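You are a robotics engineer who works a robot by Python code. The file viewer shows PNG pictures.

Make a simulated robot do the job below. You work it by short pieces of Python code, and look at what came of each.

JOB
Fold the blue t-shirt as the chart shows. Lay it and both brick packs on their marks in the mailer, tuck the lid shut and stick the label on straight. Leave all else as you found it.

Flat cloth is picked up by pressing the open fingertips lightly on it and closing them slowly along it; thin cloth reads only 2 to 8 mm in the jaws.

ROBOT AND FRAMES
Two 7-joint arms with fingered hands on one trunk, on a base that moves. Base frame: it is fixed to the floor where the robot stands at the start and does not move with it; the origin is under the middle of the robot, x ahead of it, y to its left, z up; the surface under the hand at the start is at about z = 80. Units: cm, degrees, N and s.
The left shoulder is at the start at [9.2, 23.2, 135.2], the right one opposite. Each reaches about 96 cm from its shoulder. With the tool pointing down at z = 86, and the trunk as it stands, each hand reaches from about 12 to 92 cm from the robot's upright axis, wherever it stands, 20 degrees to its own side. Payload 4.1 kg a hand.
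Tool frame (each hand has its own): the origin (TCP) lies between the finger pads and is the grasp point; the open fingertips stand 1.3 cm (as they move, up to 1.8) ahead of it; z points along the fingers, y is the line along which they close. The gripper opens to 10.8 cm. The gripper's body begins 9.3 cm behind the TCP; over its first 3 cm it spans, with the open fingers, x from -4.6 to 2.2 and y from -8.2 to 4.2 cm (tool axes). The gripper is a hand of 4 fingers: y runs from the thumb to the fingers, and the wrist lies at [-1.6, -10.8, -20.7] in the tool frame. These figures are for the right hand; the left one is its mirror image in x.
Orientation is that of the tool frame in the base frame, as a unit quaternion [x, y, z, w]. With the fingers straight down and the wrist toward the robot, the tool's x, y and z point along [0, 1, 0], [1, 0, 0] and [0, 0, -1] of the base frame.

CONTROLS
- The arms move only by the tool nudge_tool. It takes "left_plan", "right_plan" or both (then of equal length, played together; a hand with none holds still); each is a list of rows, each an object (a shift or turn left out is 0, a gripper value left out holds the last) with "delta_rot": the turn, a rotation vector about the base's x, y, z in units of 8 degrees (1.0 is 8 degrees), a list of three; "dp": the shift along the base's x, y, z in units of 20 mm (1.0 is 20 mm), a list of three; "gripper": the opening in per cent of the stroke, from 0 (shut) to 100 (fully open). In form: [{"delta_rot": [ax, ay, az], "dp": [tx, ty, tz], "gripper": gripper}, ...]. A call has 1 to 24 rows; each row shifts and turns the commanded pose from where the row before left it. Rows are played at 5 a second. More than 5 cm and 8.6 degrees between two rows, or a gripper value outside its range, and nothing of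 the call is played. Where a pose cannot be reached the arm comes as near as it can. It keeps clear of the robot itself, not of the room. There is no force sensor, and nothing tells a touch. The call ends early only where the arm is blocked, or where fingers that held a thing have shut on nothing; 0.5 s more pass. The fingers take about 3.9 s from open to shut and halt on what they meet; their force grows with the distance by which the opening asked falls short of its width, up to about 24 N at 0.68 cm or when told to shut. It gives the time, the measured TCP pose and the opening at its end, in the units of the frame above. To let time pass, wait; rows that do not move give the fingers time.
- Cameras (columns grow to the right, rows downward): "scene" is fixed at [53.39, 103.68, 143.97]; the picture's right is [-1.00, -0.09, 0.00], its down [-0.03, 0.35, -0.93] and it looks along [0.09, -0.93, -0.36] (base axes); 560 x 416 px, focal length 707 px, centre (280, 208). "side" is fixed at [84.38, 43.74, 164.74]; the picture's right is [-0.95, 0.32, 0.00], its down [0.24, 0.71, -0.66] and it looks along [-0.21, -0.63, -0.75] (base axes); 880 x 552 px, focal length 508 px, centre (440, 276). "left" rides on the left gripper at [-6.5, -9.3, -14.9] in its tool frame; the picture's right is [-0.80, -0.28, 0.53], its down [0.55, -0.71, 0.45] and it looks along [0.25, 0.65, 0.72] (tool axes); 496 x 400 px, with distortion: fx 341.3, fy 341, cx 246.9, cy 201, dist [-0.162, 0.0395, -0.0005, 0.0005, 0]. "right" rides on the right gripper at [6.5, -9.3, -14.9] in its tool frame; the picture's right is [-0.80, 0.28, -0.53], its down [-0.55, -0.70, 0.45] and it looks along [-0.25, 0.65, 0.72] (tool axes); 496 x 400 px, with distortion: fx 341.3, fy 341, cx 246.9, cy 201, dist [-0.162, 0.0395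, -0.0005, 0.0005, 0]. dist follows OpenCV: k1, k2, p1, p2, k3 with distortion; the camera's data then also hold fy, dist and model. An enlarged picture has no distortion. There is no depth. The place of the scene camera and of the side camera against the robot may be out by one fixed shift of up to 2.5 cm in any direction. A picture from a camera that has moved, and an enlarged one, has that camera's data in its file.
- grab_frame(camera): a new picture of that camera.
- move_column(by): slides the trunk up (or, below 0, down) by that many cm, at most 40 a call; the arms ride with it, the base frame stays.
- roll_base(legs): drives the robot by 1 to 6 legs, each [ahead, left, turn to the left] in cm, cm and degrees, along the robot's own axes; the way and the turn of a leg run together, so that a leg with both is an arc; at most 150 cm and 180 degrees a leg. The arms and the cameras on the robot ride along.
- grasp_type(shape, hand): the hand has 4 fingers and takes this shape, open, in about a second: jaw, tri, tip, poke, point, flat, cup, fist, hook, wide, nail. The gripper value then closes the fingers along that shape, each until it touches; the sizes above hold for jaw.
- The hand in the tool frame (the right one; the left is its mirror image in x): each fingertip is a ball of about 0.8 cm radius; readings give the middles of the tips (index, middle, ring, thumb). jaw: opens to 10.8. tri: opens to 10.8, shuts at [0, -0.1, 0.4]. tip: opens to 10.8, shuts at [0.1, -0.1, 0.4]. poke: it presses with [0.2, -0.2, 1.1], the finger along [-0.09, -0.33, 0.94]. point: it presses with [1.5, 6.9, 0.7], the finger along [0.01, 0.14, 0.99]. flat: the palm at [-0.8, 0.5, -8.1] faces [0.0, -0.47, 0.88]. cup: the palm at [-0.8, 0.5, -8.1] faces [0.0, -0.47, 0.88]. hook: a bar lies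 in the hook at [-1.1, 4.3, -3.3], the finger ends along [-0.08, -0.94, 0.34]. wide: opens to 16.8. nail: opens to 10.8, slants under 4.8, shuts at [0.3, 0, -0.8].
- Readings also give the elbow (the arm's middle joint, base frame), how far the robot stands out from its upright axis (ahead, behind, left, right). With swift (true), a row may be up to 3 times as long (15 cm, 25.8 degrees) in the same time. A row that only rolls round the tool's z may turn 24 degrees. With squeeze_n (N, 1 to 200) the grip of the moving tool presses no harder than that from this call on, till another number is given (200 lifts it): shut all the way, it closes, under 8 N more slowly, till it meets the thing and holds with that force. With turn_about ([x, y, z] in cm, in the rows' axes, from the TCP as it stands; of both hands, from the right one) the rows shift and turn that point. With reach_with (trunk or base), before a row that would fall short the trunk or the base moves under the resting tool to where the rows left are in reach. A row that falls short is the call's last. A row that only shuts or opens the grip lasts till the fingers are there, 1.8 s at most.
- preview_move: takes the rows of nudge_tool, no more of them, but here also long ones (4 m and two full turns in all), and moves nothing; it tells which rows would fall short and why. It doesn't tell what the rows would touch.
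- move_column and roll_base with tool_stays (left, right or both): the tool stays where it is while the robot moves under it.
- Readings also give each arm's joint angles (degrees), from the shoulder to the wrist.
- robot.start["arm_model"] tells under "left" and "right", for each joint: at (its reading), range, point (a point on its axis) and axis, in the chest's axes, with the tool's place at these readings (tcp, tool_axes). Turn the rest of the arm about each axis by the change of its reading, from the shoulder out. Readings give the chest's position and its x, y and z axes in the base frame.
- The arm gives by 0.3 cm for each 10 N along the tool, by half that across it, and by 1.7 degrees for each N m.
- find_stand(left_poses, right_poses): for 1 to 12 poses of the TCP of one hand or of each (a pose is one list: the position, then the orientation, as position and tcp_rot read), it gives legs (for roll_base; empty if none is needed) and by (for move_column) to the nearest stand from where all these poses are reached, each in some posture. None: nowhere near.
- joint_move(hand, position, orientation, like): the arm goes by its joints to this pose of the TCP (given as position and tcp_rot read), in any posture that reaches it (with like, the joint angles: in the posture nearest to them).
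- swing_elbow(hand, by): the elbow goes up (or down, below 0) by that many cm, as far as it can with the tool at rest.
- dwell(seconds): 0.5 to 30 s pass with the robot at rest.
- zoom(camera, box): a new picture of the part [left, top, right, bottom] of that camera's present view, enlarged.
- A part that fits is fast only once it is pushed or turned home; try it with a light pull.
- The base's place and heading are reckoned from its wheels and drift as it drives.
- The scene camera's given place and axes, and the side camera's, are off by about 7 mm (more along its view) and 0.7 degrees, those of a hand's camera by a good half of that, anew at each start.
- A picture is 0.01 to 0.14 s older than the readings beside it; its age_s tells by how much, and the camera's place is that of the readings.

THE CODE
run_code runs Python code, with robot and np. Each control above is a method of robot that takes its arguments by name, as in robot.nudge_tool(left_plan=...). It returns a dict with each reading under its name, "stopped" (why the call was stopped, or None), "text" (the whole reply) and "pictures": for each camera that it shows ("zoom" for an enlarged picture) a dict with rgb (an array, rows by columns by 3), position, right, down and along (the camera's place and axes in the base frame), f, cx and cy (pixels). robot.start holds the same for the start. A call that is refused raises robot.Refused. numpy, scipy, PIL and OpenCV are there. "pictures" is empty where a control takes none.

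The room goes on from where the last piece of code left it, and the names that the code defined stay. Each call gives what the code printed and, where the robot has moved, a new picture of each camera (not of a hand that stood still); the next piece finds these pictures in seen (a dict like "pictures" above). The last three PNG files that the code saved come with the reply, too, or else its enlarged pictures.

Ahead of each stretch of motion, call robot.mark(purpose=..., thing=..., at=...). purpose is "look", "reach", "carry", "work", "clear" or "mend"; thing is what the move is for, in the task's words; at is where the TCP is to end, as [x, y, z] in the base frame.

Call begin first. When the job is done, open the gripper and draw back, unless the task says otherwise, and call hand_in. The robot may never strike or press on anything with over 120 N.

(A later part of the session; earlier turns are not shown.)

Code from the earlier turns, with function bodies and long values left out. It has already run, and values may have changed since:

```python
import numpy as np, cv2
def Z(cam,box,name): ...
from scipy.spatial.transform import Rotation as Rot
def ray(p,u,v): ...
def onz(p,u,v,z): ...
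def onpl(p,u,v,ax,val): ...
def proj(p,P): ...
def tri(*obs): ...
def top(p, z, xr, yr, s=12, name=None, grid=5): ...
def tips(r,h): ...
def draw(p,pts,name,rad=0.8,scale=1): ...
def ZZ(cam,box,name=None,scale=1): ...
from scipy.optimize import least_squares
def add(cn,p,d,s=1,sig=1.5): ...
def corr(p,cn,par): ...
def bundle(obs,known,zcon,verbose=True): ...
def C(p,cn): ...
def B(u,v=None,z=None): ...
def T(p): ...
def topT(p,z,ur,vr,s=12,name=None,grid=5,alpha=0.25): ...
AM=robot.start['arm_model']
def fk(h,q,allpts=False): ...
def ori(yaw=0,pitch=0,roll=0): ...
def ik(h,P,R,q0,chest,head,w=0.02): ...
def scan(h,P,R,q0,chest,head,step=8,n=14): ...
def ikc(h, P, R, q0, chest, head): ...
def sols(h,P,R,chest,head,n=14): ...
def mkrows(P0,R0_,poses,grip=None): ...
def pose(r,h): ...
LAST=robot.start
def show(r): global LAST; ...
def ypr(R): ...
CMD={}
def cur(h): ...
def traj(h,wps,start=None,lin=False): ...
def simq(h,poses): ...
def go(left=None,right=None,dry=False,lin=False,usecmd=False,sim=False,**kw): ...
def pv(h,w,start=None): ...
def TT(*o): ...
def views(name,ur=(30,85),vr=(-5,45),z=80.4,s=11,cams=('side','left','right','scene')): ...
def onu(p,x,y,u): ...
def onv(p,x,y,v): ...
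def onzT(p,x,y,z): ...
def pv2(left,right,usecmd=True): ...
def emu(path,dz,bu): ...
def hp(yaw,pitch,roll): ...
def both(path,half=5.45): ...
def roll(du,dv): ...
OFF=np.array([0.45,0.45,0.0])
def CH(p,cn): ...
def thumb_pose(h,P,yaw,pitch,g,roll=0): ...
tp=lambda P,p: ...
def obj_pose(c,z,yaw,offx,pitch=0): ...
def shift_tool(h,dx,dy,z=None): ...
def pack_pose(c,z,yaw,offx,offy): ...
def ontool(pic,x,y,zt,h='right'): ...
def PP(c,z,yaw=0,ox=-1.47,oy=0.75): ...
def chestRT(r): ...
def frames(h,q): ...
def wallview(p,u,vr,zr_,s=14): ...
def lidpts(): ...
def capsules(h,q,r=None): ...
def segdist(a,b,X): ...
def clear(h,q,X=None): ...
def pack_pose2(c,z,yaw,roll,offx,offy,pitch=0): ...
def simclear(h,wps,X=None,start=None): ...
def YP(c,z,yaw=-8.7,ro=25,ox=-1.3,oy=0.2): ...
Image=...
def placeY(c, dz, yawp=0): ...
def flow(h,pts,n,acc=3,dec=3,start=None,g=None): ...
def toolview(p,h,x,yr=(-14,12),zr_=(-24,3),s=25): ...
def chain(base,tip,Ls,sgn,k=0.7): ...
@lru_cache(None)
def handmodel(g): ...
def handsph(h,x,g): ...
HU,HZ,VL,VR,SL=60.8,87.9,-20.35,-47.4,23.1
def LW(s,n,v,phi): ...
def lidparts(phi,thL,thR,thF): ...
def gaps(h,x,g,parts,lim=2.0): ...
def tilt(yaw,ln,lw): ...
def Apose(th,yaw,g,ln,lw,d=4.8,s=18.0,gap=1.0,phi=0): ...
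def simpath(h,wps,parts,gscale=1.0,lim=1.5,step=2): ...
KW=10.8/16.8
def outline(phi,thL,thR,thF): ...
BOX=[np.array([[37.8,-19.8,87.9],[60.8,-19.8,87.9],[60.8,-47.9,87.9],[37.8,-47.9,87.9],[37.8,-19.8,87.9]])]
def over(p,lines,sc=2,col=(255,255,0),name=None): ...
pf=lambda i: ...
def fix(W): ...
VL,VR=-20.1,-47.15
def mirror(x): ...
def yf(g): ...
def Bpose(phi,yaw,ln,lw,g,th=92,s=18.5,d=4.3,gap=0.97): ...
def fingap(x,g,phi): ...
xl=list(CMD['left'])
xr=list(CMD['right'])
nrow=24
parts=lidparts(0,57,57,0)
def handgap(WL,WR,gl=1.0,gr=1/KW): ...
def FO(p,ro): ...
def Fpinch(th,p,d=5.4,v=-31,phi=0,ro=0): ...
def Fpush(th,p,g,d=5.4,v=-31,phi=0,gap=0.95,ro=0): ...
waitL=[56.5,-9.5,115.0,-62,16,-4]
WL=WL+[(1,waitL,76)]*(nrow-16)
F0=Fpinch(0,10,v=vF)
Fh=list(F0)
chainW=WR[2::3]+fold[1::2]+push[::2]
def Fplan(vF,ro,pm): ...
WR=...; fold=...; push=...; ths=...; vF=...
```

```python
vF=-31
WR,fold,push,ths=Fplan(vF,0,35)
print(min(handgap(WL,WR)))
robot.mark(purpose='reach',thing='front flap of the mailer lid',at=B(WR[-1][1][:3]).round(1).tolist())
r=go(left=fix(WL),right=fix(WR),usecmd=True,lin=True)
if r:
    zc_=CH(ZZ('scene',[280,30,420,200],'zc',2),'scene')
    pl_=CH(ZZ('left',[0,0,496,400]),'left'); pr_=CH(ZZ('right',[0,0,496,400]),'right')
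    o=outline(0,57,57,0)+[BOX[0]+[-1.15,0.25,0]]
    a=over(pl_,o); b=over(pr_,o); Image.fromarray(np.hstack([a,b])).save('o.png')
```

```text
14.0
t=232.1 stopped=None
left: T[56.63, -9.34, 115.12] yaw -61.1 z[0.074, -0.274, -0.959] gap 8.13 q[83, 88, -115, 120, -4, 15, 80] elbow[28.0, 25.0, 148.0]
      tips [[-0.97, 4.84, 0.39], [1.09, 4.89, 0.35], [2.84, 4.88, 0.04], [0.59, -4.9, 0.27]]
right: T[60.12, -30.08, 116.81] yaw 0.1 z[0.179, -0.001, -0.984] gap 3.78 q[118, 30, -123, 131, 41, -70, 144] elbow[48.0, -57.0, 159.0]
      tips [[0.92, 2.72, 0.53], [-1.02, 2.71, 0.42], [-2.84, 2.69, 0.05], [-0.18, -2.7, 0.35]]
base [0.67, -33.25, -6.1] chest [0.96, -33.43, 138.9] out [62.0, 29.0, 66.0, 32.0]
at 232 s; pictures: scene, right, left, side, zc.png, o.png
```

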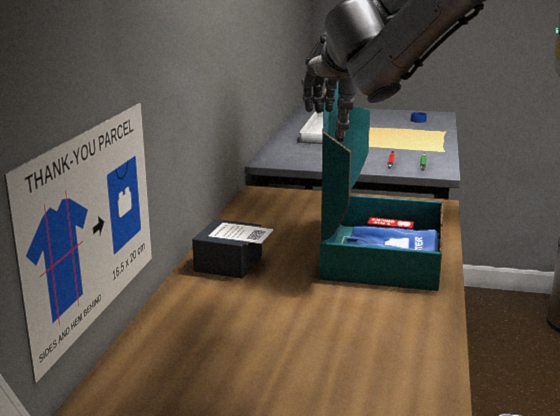

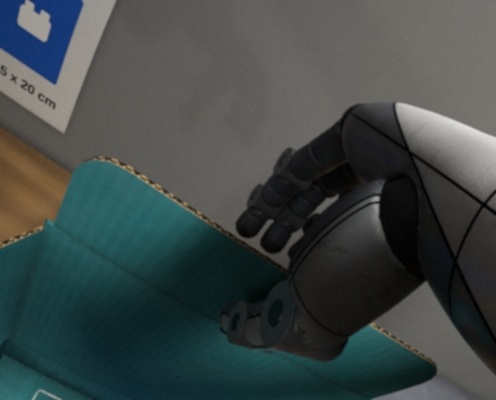

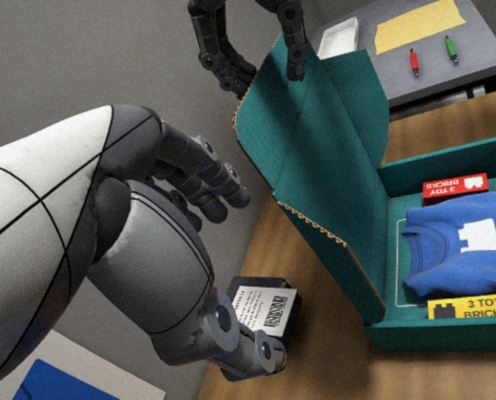

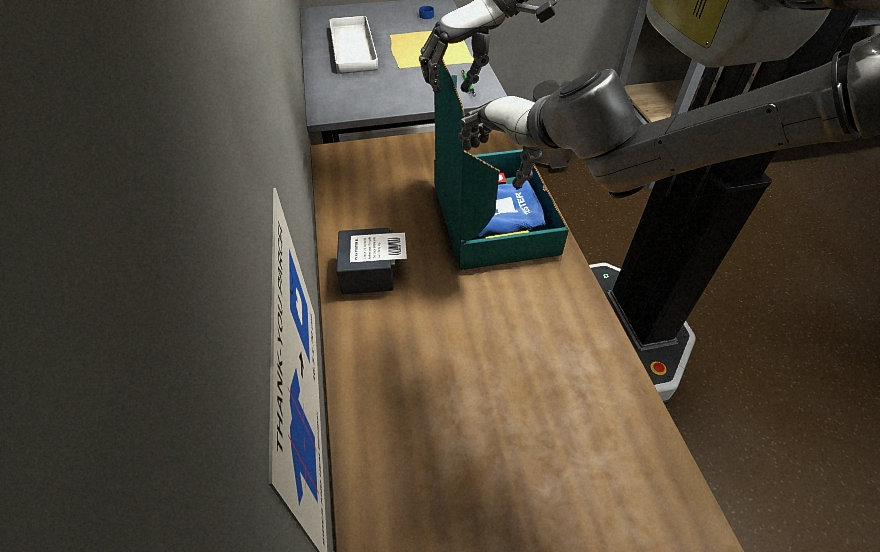

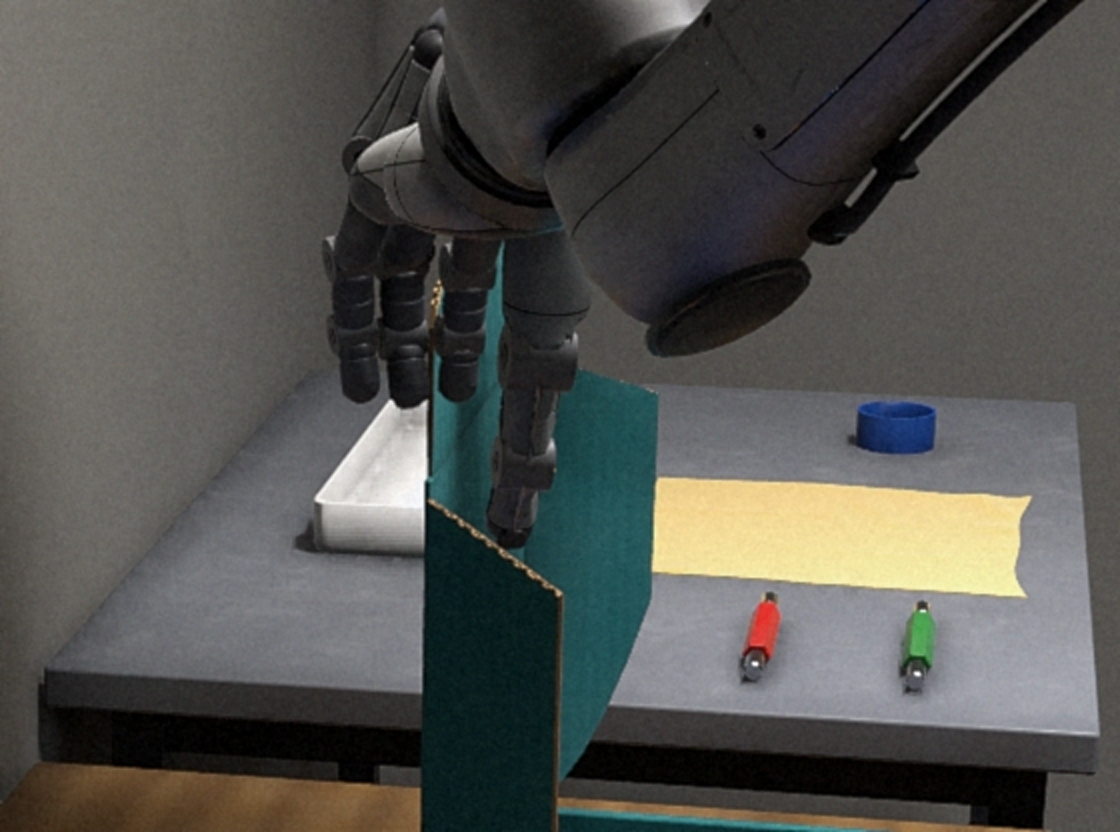

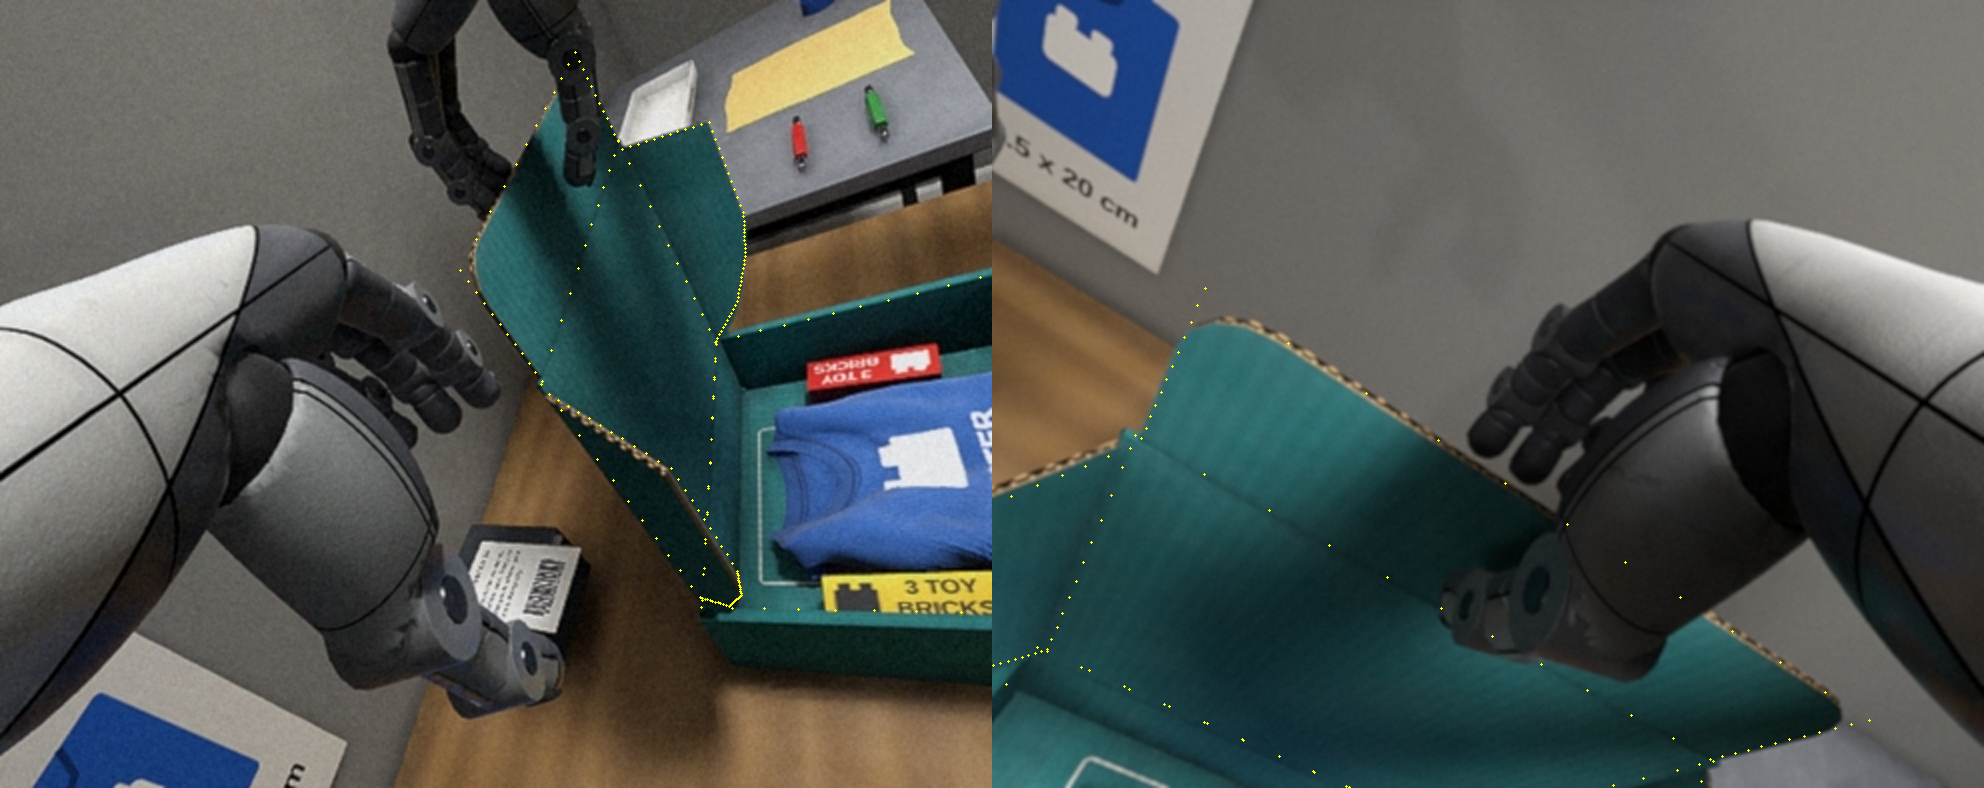

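```python
pm=42
tp=((4,16),(10,23),(18,30),(27,36),(36,40),(45,pm),(54,pm),(62,pm))
fold=[(1,Fpinch(th,p,d=5.45,v=vF+0.25),0) for th,p in tp]
E3=np.array([0.05,0.27,0.0,0,0,0])
fx=lambda W:[(n,list(np.array(x)+E3),g) for n,x,g in W]
tq=((69,7,5.1),(75,12,5.05),(82,17,4.95),(90,22,4.85),(98,27,4.75),(106,32,4.65),(114,37,4.55),(122,42,4.45),(129,45,4.35),(135,45,4.3))
push=[(1,Fpush(th,pm,g,d=d,v=vF+0.25),g*KW) for th,g,d in tq]
W=[(1,list(CMD['right']),0)]+fx(fold)
print(pv('right',W+fx(push),start=CMD['right']))
robot.mark(purpose='work',thing='front flap of the mailer lid',at=B(push[-1][1][:3]).round(1).tolist())
r=go(right=W,usecmd=True,lin=True,squeeze_n=9)
if r:
    zc_=CH(ZZ('scene',[280,40,450,300],'zc',2),'scene')
    pl_=CH(ZZ('left',[0,0,496,400]),'left'); pr_=CH(ZZ('right',[0,0,496,400]),'right')
    o=outline(0,57,57,62)+[BOX[0]+[-1.15,0.25,0]]
    a=over(pl_,o); b=over(pr_,o); Image.fromarray(np.hstack([a,b])).save('o.png')
```

```text
right hand would fall short: row 11, 13 (row 11: joint 6, 7 at its end (1 is at the shoulder); short by 0.9 cm and 0.0 degrees; another posture of the arm reaches the last pose; with reach_with the robot looks for a place from whi
t=236.2 stopped=None
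left: T[56.52, -9.35, 115.12] yaw -61.1 z[0.074, -0.274, -0.959] gap 8.13 q[83, 87, -115, 120, -3, 15, 80] elbow[28.0, 25.0, 148.0]
      tips [[-0.97, 4.84, 0.39], [1.09, 4.89, 0.35], [2.82, 5.04, 0.01], [0.59, -4.9, 0.27]]
right: T[54.9, -29.81, 114.5] yaw 0.2 z[0.675, 0.0, -0.738] gap 0.0 q[110, 8, -134, 136, 29, -116, 171] elbow[50.0, -44.0, 149.0]
      tips [[0.81, 0.49, 0.49], [-1.03, 0.51, 0.42], [-2.66, 0.65, 0.15], [0.1, -1.0, 0.18]]
base [0.67, -33.25, -6.1] chest [0.71, -33.37, 138.84] out [59.0, 29.0, 66.0, 31.0]
at 236 s; pictures: scene, right, side, zc.png, o.png
```

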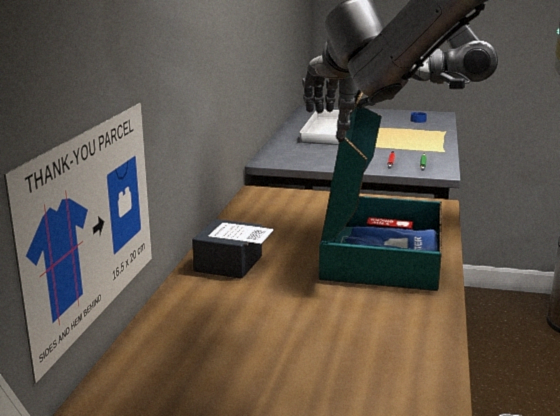

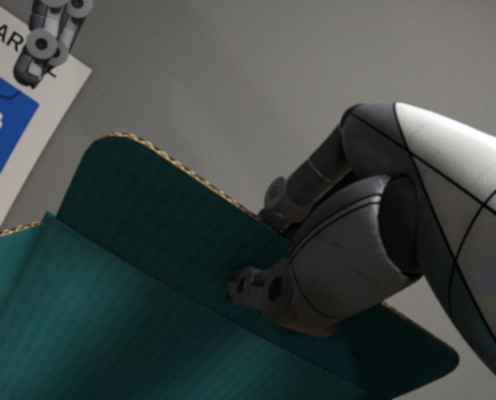

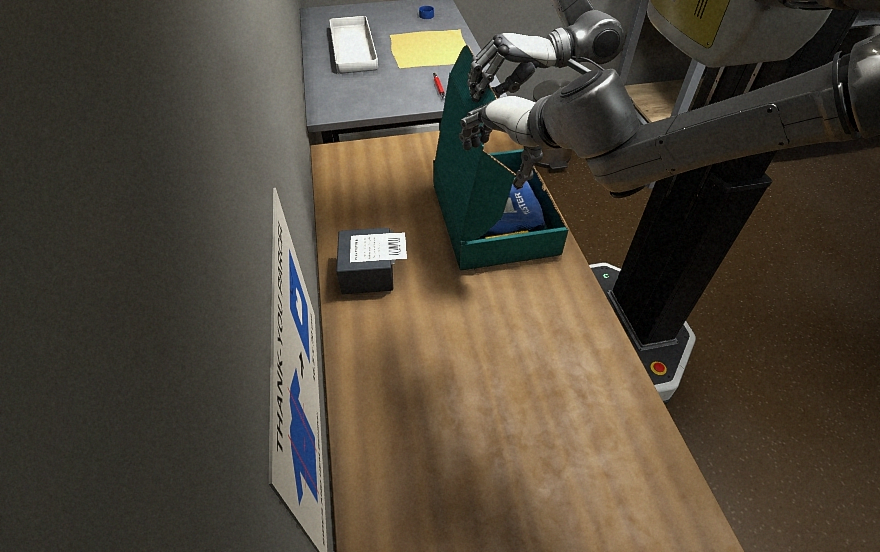

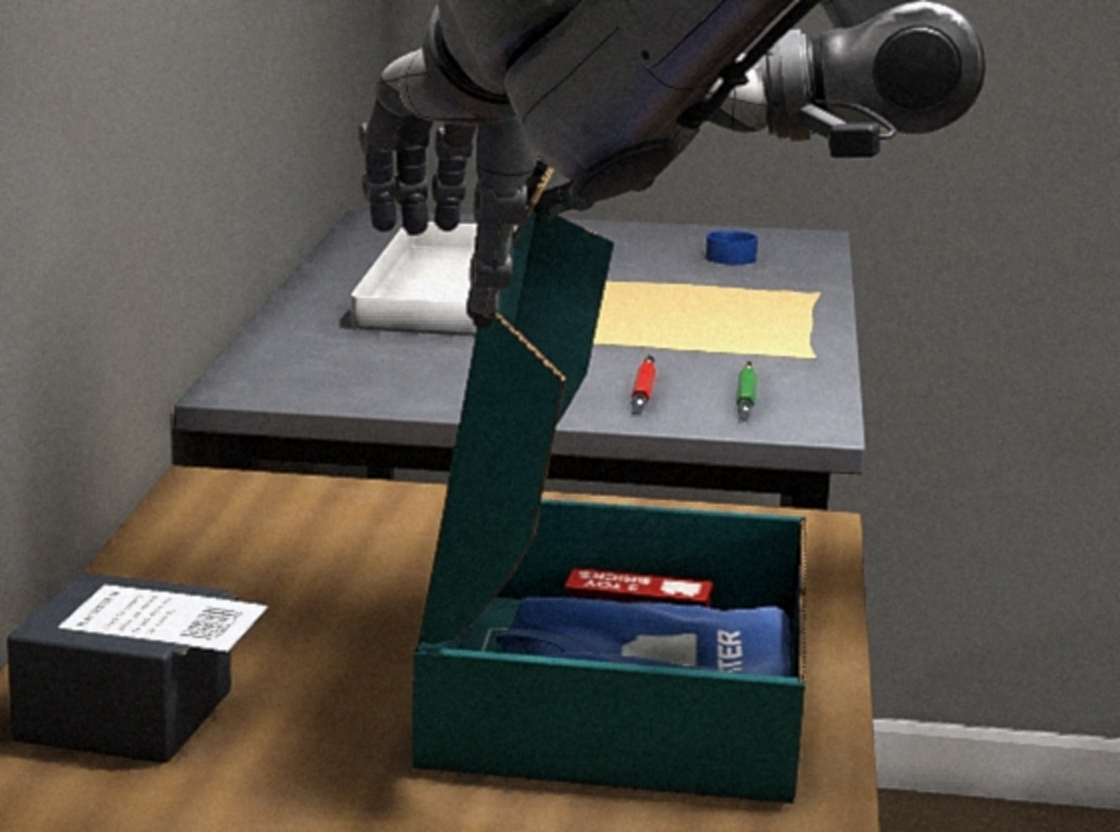

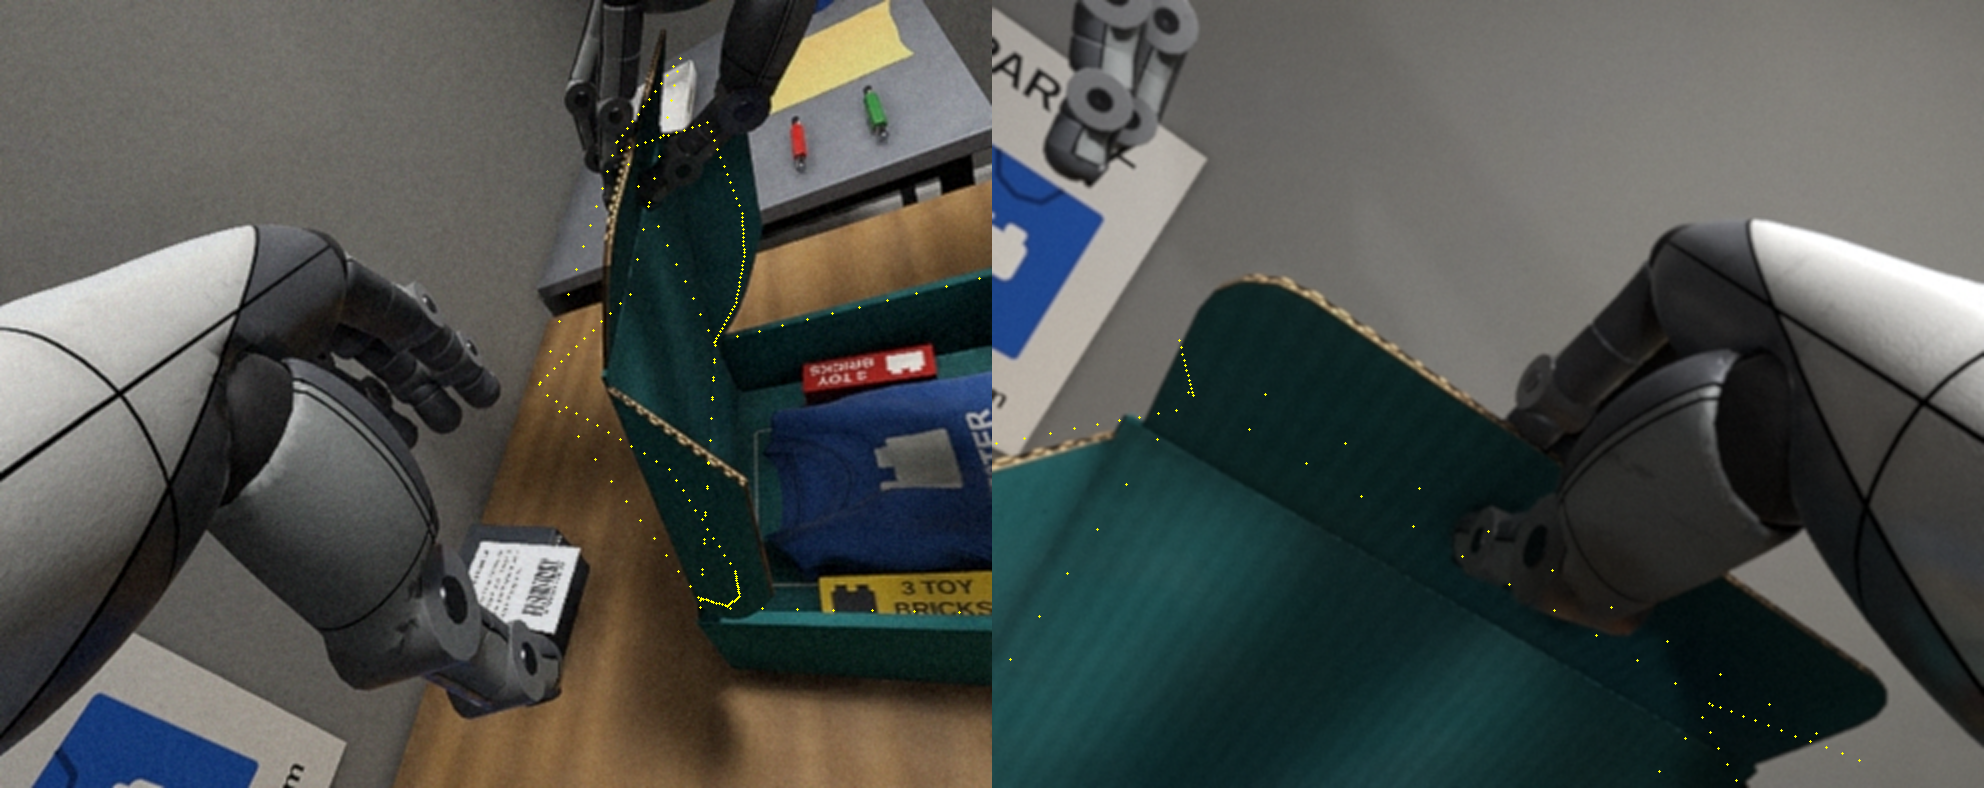

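```python
def fitlid(obs,x0,free):
    """obs: list of (picture,x,y,featurefn); params dict"""
    def mk(a): d=dict(x0); d.update(zip(free,a)); return d
    def f(a):
        d=mk(a); return np.concatenate([(proj(p,B(fn(d)[None]))[0]-[x,y])*np.linalg.norm(B(fn(d))-p['position'])/p['f'] for p,x,y,fn in obs])
    s=least_squares(f,[x0[k] for k in free]); return {k:round(float(v),2) for k,v in mk(s.x).items()},np.abs(s.fun).round(2)
def ft(s,n,v): return lambda d:LW(s,n,v,d['phi'])+[d['du'],d['dv'],0]
def fw(sg,dd,s): return lambda d:LW(s,dd*np.sin(np.radians(d['thL' if sg>0 else 'thR'])),(VL if sg>0 else VR)+sg*dd*np.cos(np.radians(d['thL' if sg>0 else 'thR'])),d['phi'])+[d['du'],d['dv'],0]
def ff(dd,v): return lambda d:LW(SL+dd*np.cos(np.radians(d['thF'])),dd*np.sin(np.radians(d['thF'])),v,d['phi'])+[d['du'],d['dv'],0]
obs=[(pl_,604/2,372/2,ft(SL,0,VL)),(pr_,(1128-992)/2,415/2,ft(SL,0,VL)),(pl_,745/2,481/2,fw(1,7,19.9)),(pl_,662/2,32/2,ff(7.0,VR+1.0)),(pr_,(1255-992)/2,275/2,ff(7.3,VL-2.2)),(pr_,(1885-992)/2,690/2,ff(7.0,VR+1.0))]
print(fitlid(obs,dict(phi=7,thL=57,thR=57,thF=25,du=0,dv=0),['phi','thL','thF','du']))
print([(T(t)-OFF).round(2).tolist() for t in tips(LAST,'right')])
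def ikz(h,P,R,q0,ze):
    chest=np.array(LAST['chest position']); head=LAST['robot x, y, heading'][2]
    Rc=Rot.from_euler('z',head,degrees=True).as_matrix(); Pl=Rc.T@(np.array(P)-chest); Rl=Rc.T@R.as_matrix(); rg=np.array(AM[h]['range'])
    def f(q):
        p,r,pts=fk(h,q,True)
        return np.r_[p-Pl,np.degrees(Rot.from_matrix(r@Rl.T).as_rotvec())*0.5,0.1*(pts[3][2]+chest[2]-ze),0.001*(q-q0)]
    s=least_squares(f,np.clip(q0,rg[:,0]+.1,rg[:,1]-.1),bounds=(rg[:,0],rg[:,1])); pts=fk(h,s.x,True)[2]@Rc.T+chest
    return s.x,np.linalg.norm(f(s.x)[:3]),T(pts[3])
q=np.array(LAST['right_joint angles'],float); P,R=pose(LAST,'right')
X=np.vstack(list(lidparts(7,57,57,25).values()))[::3]
for ze in range(145,100,-5):
    q,ep,el=ikz('right',P,R,q,ze); print(ze,q.round(0),round(ep,2),el.round(0),{k:round(segdist(a,b,X)-rad,1) for k,(a,b,rad) in capsules('right',q).items() if k in('upper','elbow','fore')})
```

```text
({'phi': 12.1, 'thL': 58.77, 'thR': 57.0, 'thF': 12.44, 'du': 1.47, 'dv': 0.0}, array([0.04, 0.23, 0.43, 0.48, 0.01, 0.01, 0.04, 0.32, 1.44, 0.63, 0.03,
       0.3 ]))
[[55.14, -29.44, 114.47], [55.11, -31.28, 114.54], [55.04, -32.91, 114.83], [53.84, -30.16, 113.69]]
145 [ 110.    8. -135.  136.   28. -115.  172.] 0.05 [ 50. -44. 149.] {'upper': np.float64(25.6), 'elbow': np.float64(18.4), 'fore': np.float64(15.6)}
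140 [ 110.    8. -134.  136.   28. -115.  171.] 0.11 [ 50. -44. 149.] {'upper': np.float64(25.4), 'elbow': np.float64(18.3), 'fore': np.float64(15.6)}
135 [ 109.    8. -134.  136.   28. -115.  171.] 0.17 [ 50. -44. 149.] {'upper': np.float64(25.3), 'elbow': np.float64(18.2), 'fore': np.float64(15.5)}
130 [ 109.    9. -134.  136.   27. -115.  171.] 0.23 [ 50. -44. 149.] {'upper': np.float64(25.2), 'elbow': np.float64(18.1), 'fore': np.float64(15.4)}
125 [ 109.    9. -134.  136.   27. -115.  170.] 0.29 [ 50. -45. 149.] {'upper': np.float64(25.1), 'elbow': np.float64(18.0), 'fore': np.float64(15.3)}
120 [ 108.    9. -134.  136.   27. -115.  170.] 0.35 [ 50. -45. 149.] {'upper': np.float64(24.9), 'elbow': np.float64(17.9), 'fore': np.float64(15.2)}
115 [ 108.   10. -134.  136.   26. -115.  169.] 0.42 [ 50. -45. 149.] {'upper': np.float64(24.8), 'elbow': np.float64(17.8), 'fore': np.float64(15.1)}
110 [ 108.   10. -134.  136.   26. -115.  168.] 0.49 [ 50. -45. 149.] {'upper': np.float64(24.6), 'elbow': np.float64(17.7), 'fore': np.float64(15.0)}
105 [ 107.   10. -133.  135.   25. -115.  168.] 0.57 [ 51. -46. 148.] {'upper': np.float64(24.4), 'elbow': np.float64(17.5), 'fore': np.float64(14.9)}
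at 236 s; pictures: none, as the robot has not moved
```

```python
print(LAST['clock'])
zs_=CH(ZZ('side',[430,150,580,290],'zs',1.5),'side')
obs=[(pl_,604/2,372/2,ft(SL,0,VL)),(pr_,(1128-992)/2,415/2,ft(SL,0,VL)),(pl_,745/2,481/2,fw(1,7,19.9)),(pl_,662/2,32/2,ff(7.0,VR+1.0)),(pr_,(1885-992)/2,690/2,ff(7.0,VR+1.0))]
d,e=fitlid(obs,dict(phi=7,thL=57,thR=57,thF=25,du=0.2,dv=0),['phi','thL','thF']); print(d,e)
o=[a+[0.2,0,0] for a in outline(d['phi'],57,57,d['thF'])]+[BOX[0]+[-0.95,0.25,0]]
a=over(pl_,o); b=over(pr_,o); Image.fromarray(np.hstack([a,b])).save('o.png')
hd=LAST['robot x, y, heading'][2]
for back in (14,20):
    q=np.array(LAST['right_joint angles'],float); P,R=pose(LAST,'right'); ch0=np.array(LAST['chest position'])
    for b_ in np.linspace(0,back,8): q,ep,er,pts=ik('right',P,R,q,ch0+B(-b_,0,0),hd)
    print('back',back,q.round(0),T(pts[3]).round(0))
    for th,p in((30,50),(42,62),(55,75),(65,87),(72,95)):
        x=Fpinch(th,p,d=3.8); q,ep,er,pts=ik('right',B(x[:3]),ori(*x[3:]),q,ch0+B(-back,0,0),hd); print('   ',th,p,q.round(0),round(ep,1),T(pts[3]).round(0))
```

```text
236.2
{'phi': 9.18, 'thL': 55.5, 'thR': 57.0, 'thF': 14.0, 'du': 0.2, 'dv': 0.0} [0.03 0.05 0.5  0.31 0.05 0.05 0.14 0.64 0.17 0.02]
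back 14 [ 112.   15. -141.  117.   20.  -91.  164.] [ 36. -48. 152.]
    30 50 [ 109.   13. -144.  111.   16.  -95.  166.] 0.0 [ 37. -47. 150.]
    42 62 [ 102.   10. -145.  107.   12. -110.  166.] 0.0 [ 37. -47. 144.]
    55 75 [  74.   20. -121.   91.  -30. -113.  134.] 0.0 [ 37. -58. 129.]
    65 87 [  66.   18. -116.   78.  -46. -113.  131.] 0.0 [ 34. -59. 123.]
    72 95 [  61.   16. -113.   69.  -55. -113.  132.] 0.0 [ 33. -58. 120.]
back 20 [ 111.   16. -142.  107.   18.  -82.  162.] [ 30. -49. 152.]
    30 50 [ 107.   14. -145.  101.   15.  -85.  164.] 0.0 [ 31. -48. 149.]
    42 62 [ 100.   12. -145.   96.    9. -100.  163.] 0.0 [ 32. -48. 144.]
    55 75 [  91.    9. -145.   87.    1. -111.  161.] 0.0 [ 32. -49. 138.]
    65 87 [  76.   13. -131.   71.  -25. -113.  147.] 0.0 [ 30. -54. 128.]
    72 95 [  69.   11. -127.   59.  -35. -113.  146.] 0.0 [ 29. -54. 124.]
at 236 s; pictures: zs.png, o.png
```

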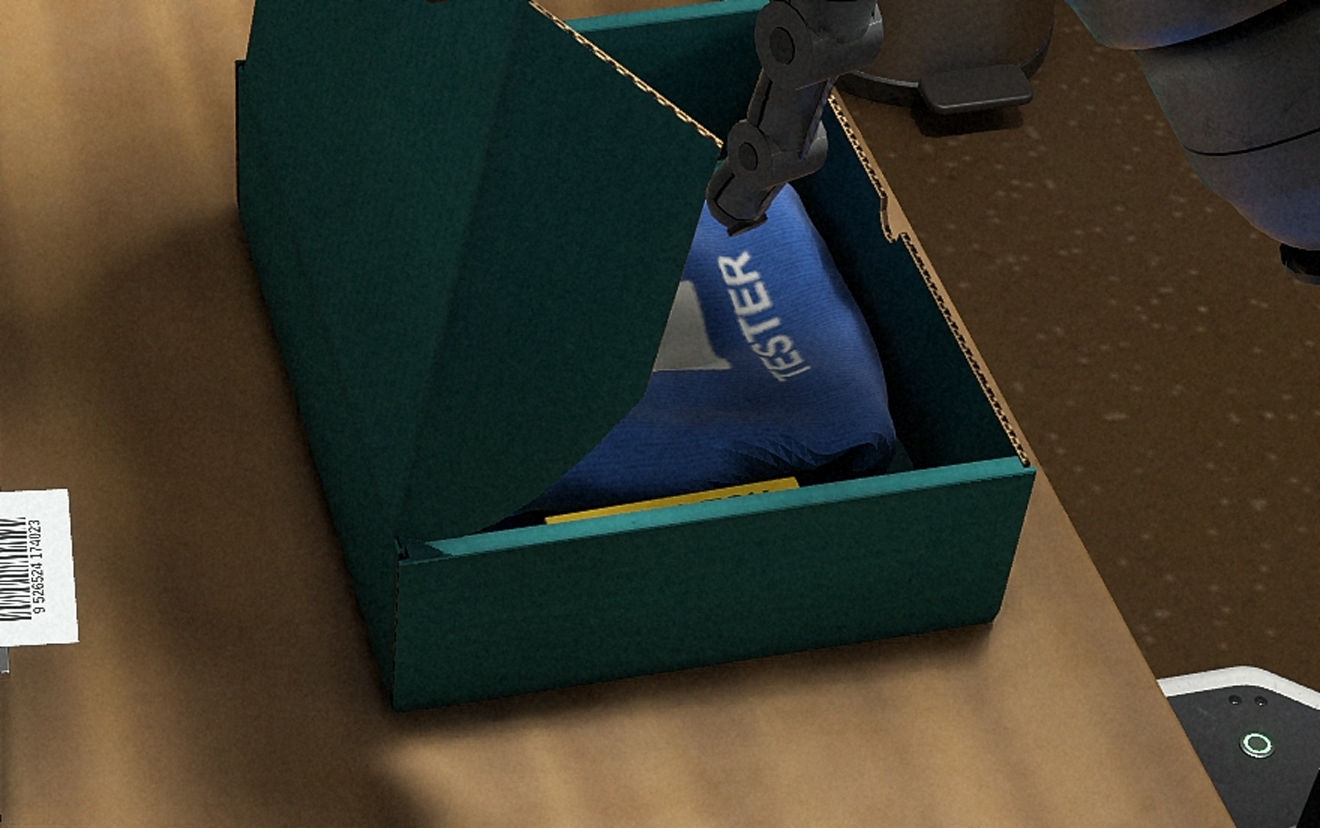

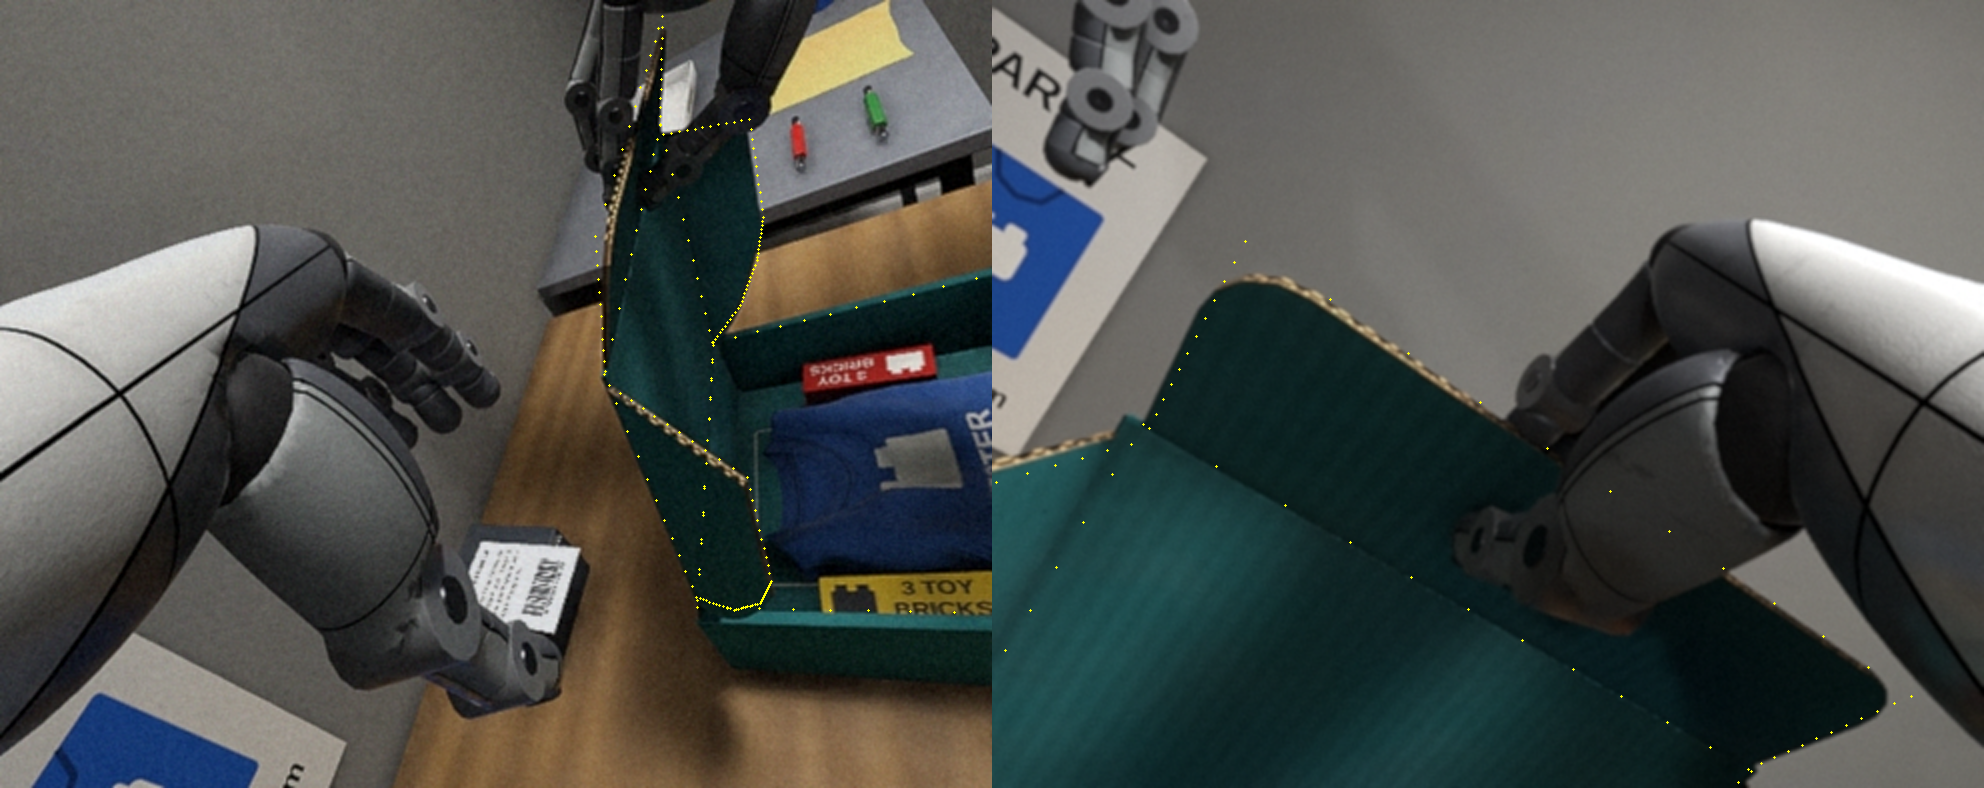

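```python
pS=CH(robot.grab_frame(camera='side')['pictures']['side'],'side')
print('floor points',[onzT(pS,x,y,0).round(0).tolist() for x,y in[(650,187),(605,130),(560,170),(870,200),(870,400),(690,345)]])
dvec=B(-17,0,0)[:2]; hdr=np.radians(LAST['robot x, y, heading'][2])
loc=np.array([[np.cos(hdr),np.sin(hdr)],[-np.sin(hdr),np.cos(hdr)]])@dvec; print(loc)
```

```text
floor points [[-65.0, -124.0, 0.0], [-64.0, -176.0, 0.0], [-26.0, -146.0, 0.0], [-166.0, -92.0, 0.0], [-86.0, 1.0, 0.0], [-36.0, -33.0, 0.0]]
[-16.99627162   0.35602114]
at 236 s; pictures: none, as the robot has not moved
```

```python
robot.mark(purpose='work',thing='front flap of the mailer lid',at=LAST['right_position'])
r=robot.roll_base(legs=[[float(loc[0]),float(loc[1]),0.0]],tool_stays='both'); show(r); print(r['text'][:200])
for h in('left','right'): CMD[h]=np.array(cur(h))
zc_=CH(ZZ('scene',[280,40,450,300],'zc',2),'scene')
pl_=CH(ZZ('left',[0,0,496,400]),'left'); pr_=CH(ZZ('right',[0,0,496,400]),'right')
o=[a+[0.2,0,0] for a in outline(9.2,57,57,14)]+[BOX[0]+[-0.95,0.25,0]]
a=over(pl_,o); b=over(pr_,o); Image.fromarray(np.hstack([a,b])).save('o.png')
```

```text
t=240.8 stopped=None
left: T[56.52, -9.14, 115.07] yaw -60.8 z[0.074, -0.273, -0.959] gap 8.13 q[86, 67, -114, 86, 4, 31, 83] elbow[22.0, 18.0, 146.0]
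      tips [[-0.97, 4.84, 0.39], [1.09, 4.89, 0.35], [2.82, 5.04, 0.01], [0.59, -4.9, 0.27]]
right: T[54.96, -29.57, 114.28] yaw 0.2 z[0.67, 0.0, -0.742] gap 0.0 q[111, 15, -141, 113, 19, -87, 163] elbow[34.0, -49.0, 152.0]
      tips [[0.91, 0.38, 0.46], [-0.98, 0.38, 0.42], [-2.8, 0.61, 0.04], [0.1, -1.08, 0.26]]
base [-16.81, -31.54, -5.9] chest [-15.91, -31.19, 139.03] out [76.0, 29.0, 59.0, 31.0]
clock: 240.8
left_position: [54.9, -16.25, 115.07]
left_tcp_rot: [0.973, 0.183, -0.007, 0.143]
left_finger_gap: 8.13
left_shape: jaw
left_fingertips: [[-0.97, 4.84, 0.39], [1.09, 4.89, 0.35], [2.82, 5
at 241 s; pictures: scene, side, zc.png, o.png
```

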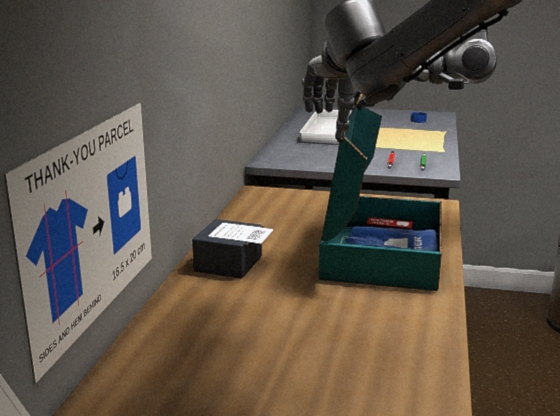

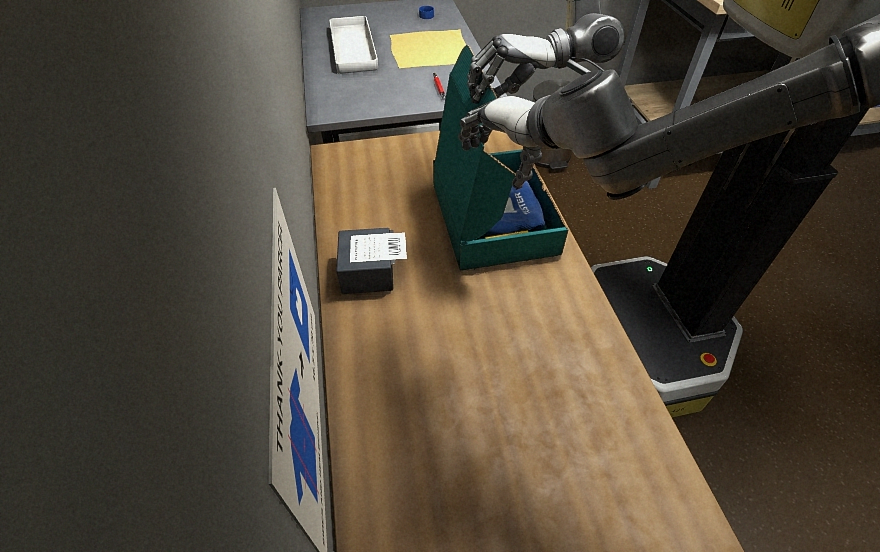

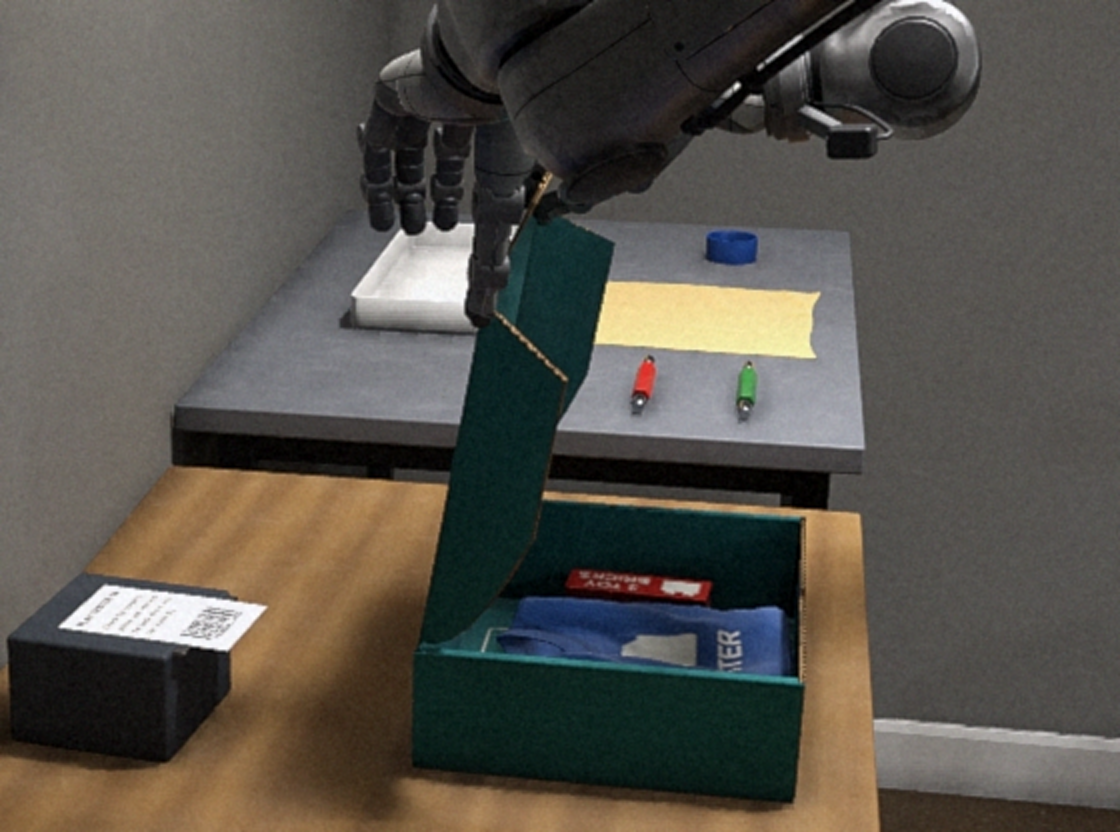

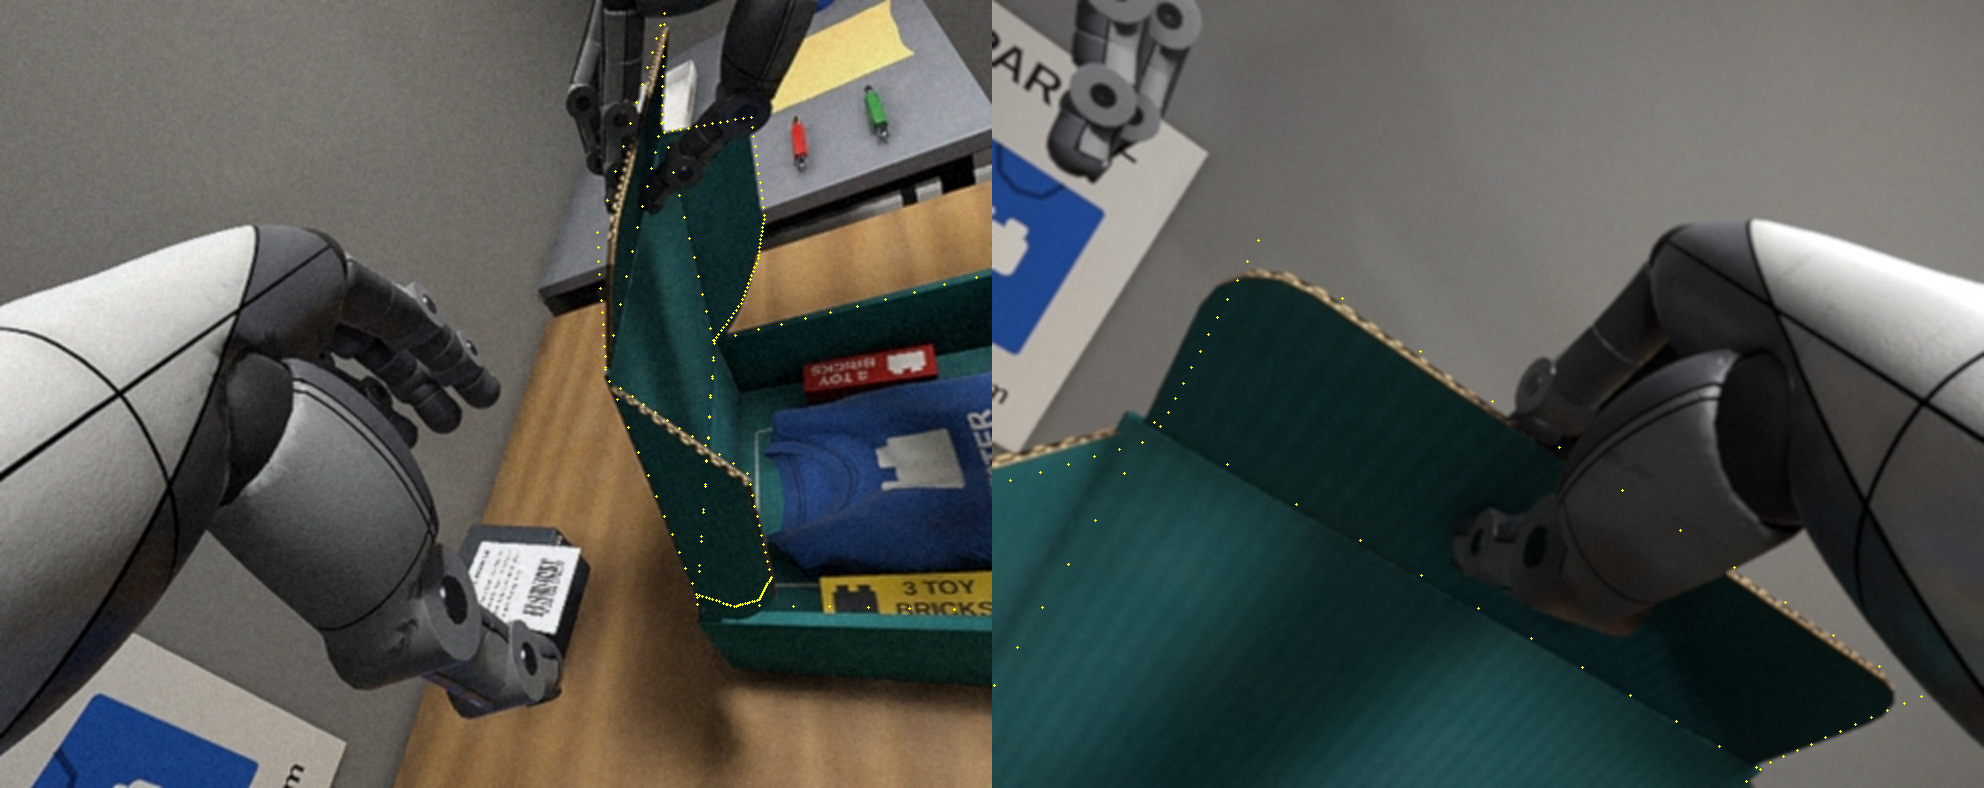

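```python
OFF=np.array([0.42,0.72,0.0]); HU=59.85; VL,VR=-20.0,-47.05
vF=cur('right')[1]-OFF[1]
print(np.round(cur('right'),2),np.round(Fpinch(14,42,d=3.65,v=vF,phi=9.2),2))
n=9; tt=np.arange(1,n+1)/n
ph=9.2+(-4-9.2)*np.minimum(1,tt*1.25); pp=42+(88-42)*tt; ab=23.2+(68-23.2)*tt
fold=[(1,Fpinch(a-f_,p,d=3.65,v=vF,phi=f_),0) for f_,p,a in zip(ph,pp,ab)]
print(np.round([w[1] for w in fold],1))
print(pv('right',fold,start=CMD['right']))
simpath('right',fold,lambda i:lidparts(ph[i],57,57,ab[i]-ph[i]),1/KW,lim=1.2,step=2)
```

```text
[ 5.4960e+01 -2.9570e+01  1.1428e+02  1.4000e-01  4.2090e+01 -1.1000e-01] [ 54.9  -29.57 114.32  -0.    42.     0.  ]
[[ 55.3 -29.6 114.3   0.   47.1  -0. ]
 [ 55.8 -29.6 114.2   0.   52.2   0. ]
 [ 56.2 -29.6 114.   -0.   57.3   0. ]
 [ 56.7 -29.6 113.8  -0.   62.4   0. ]
 [ 57.2 -29.6 113.6  -0.   67.6   0. ]
 [ 57.7 -29.6 113.3  -0.   72.7   0. ]
 [ 58.3 -29.6 113.   -0.   77.8   0. ]
 [ 58.3 -29.6 112.6   0.   82.9   0. ]
 [ 58.1 -29.6 112.3  -0.   88.    0. ]]
every row is in reach
   1 [55.8, -29.6, 114.2, 0.0, 52.2, 0.0] 0 [107, 11, -144, 108, 17, -97, 166] 0.0 {'ring-flap': -0.3, 'middle-flap': -0.1, 'index-flap': -0.1, 'thumb-flap': -0.1}
   3 [56.7, -29.6, 113.8, -0.0, 62.4, 0.0] 0 [101, 9, -145, 102, 12, -106, 165] 0.0 {'ring-flap': -0.3, 'middle-flap': -0.1, 'index-flap': -0.1, 'thumb-flap': -0.1}
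   5 [57.7, -29.6, 113.3, -0.0, 72.7, 0.0] 0 [91, 10, -142, 91, 0, -113, 158] 0.0 {'ring-flap': -0.3, 'middle-flap': -0.1, 'index-flap': -0.1, 'thumb-flap': -0.1}
   7 [58.3, -29.6, 112.6, 0.0, 82.9, 0.0] 0 [77, 14, -130, 76, -24, -113, 145] 0.0 {'ring-flap': -0.3, 'middle-flap': -0.1, 'index-flap': -0.1, 'thumb-flap': -0.1}
   8 [58.1, -29.6, 112.3, -0.0, 88.0, 0.0] 0 [72, 13, -127, 70, -31, -113, 143] 0.0 {'ring-flap': -0.3, 'middle-flap': -0.1, 'index-flap': -0.1, 'thumb-flap': -0.1}
at 241 s; pictures: scene, side
```

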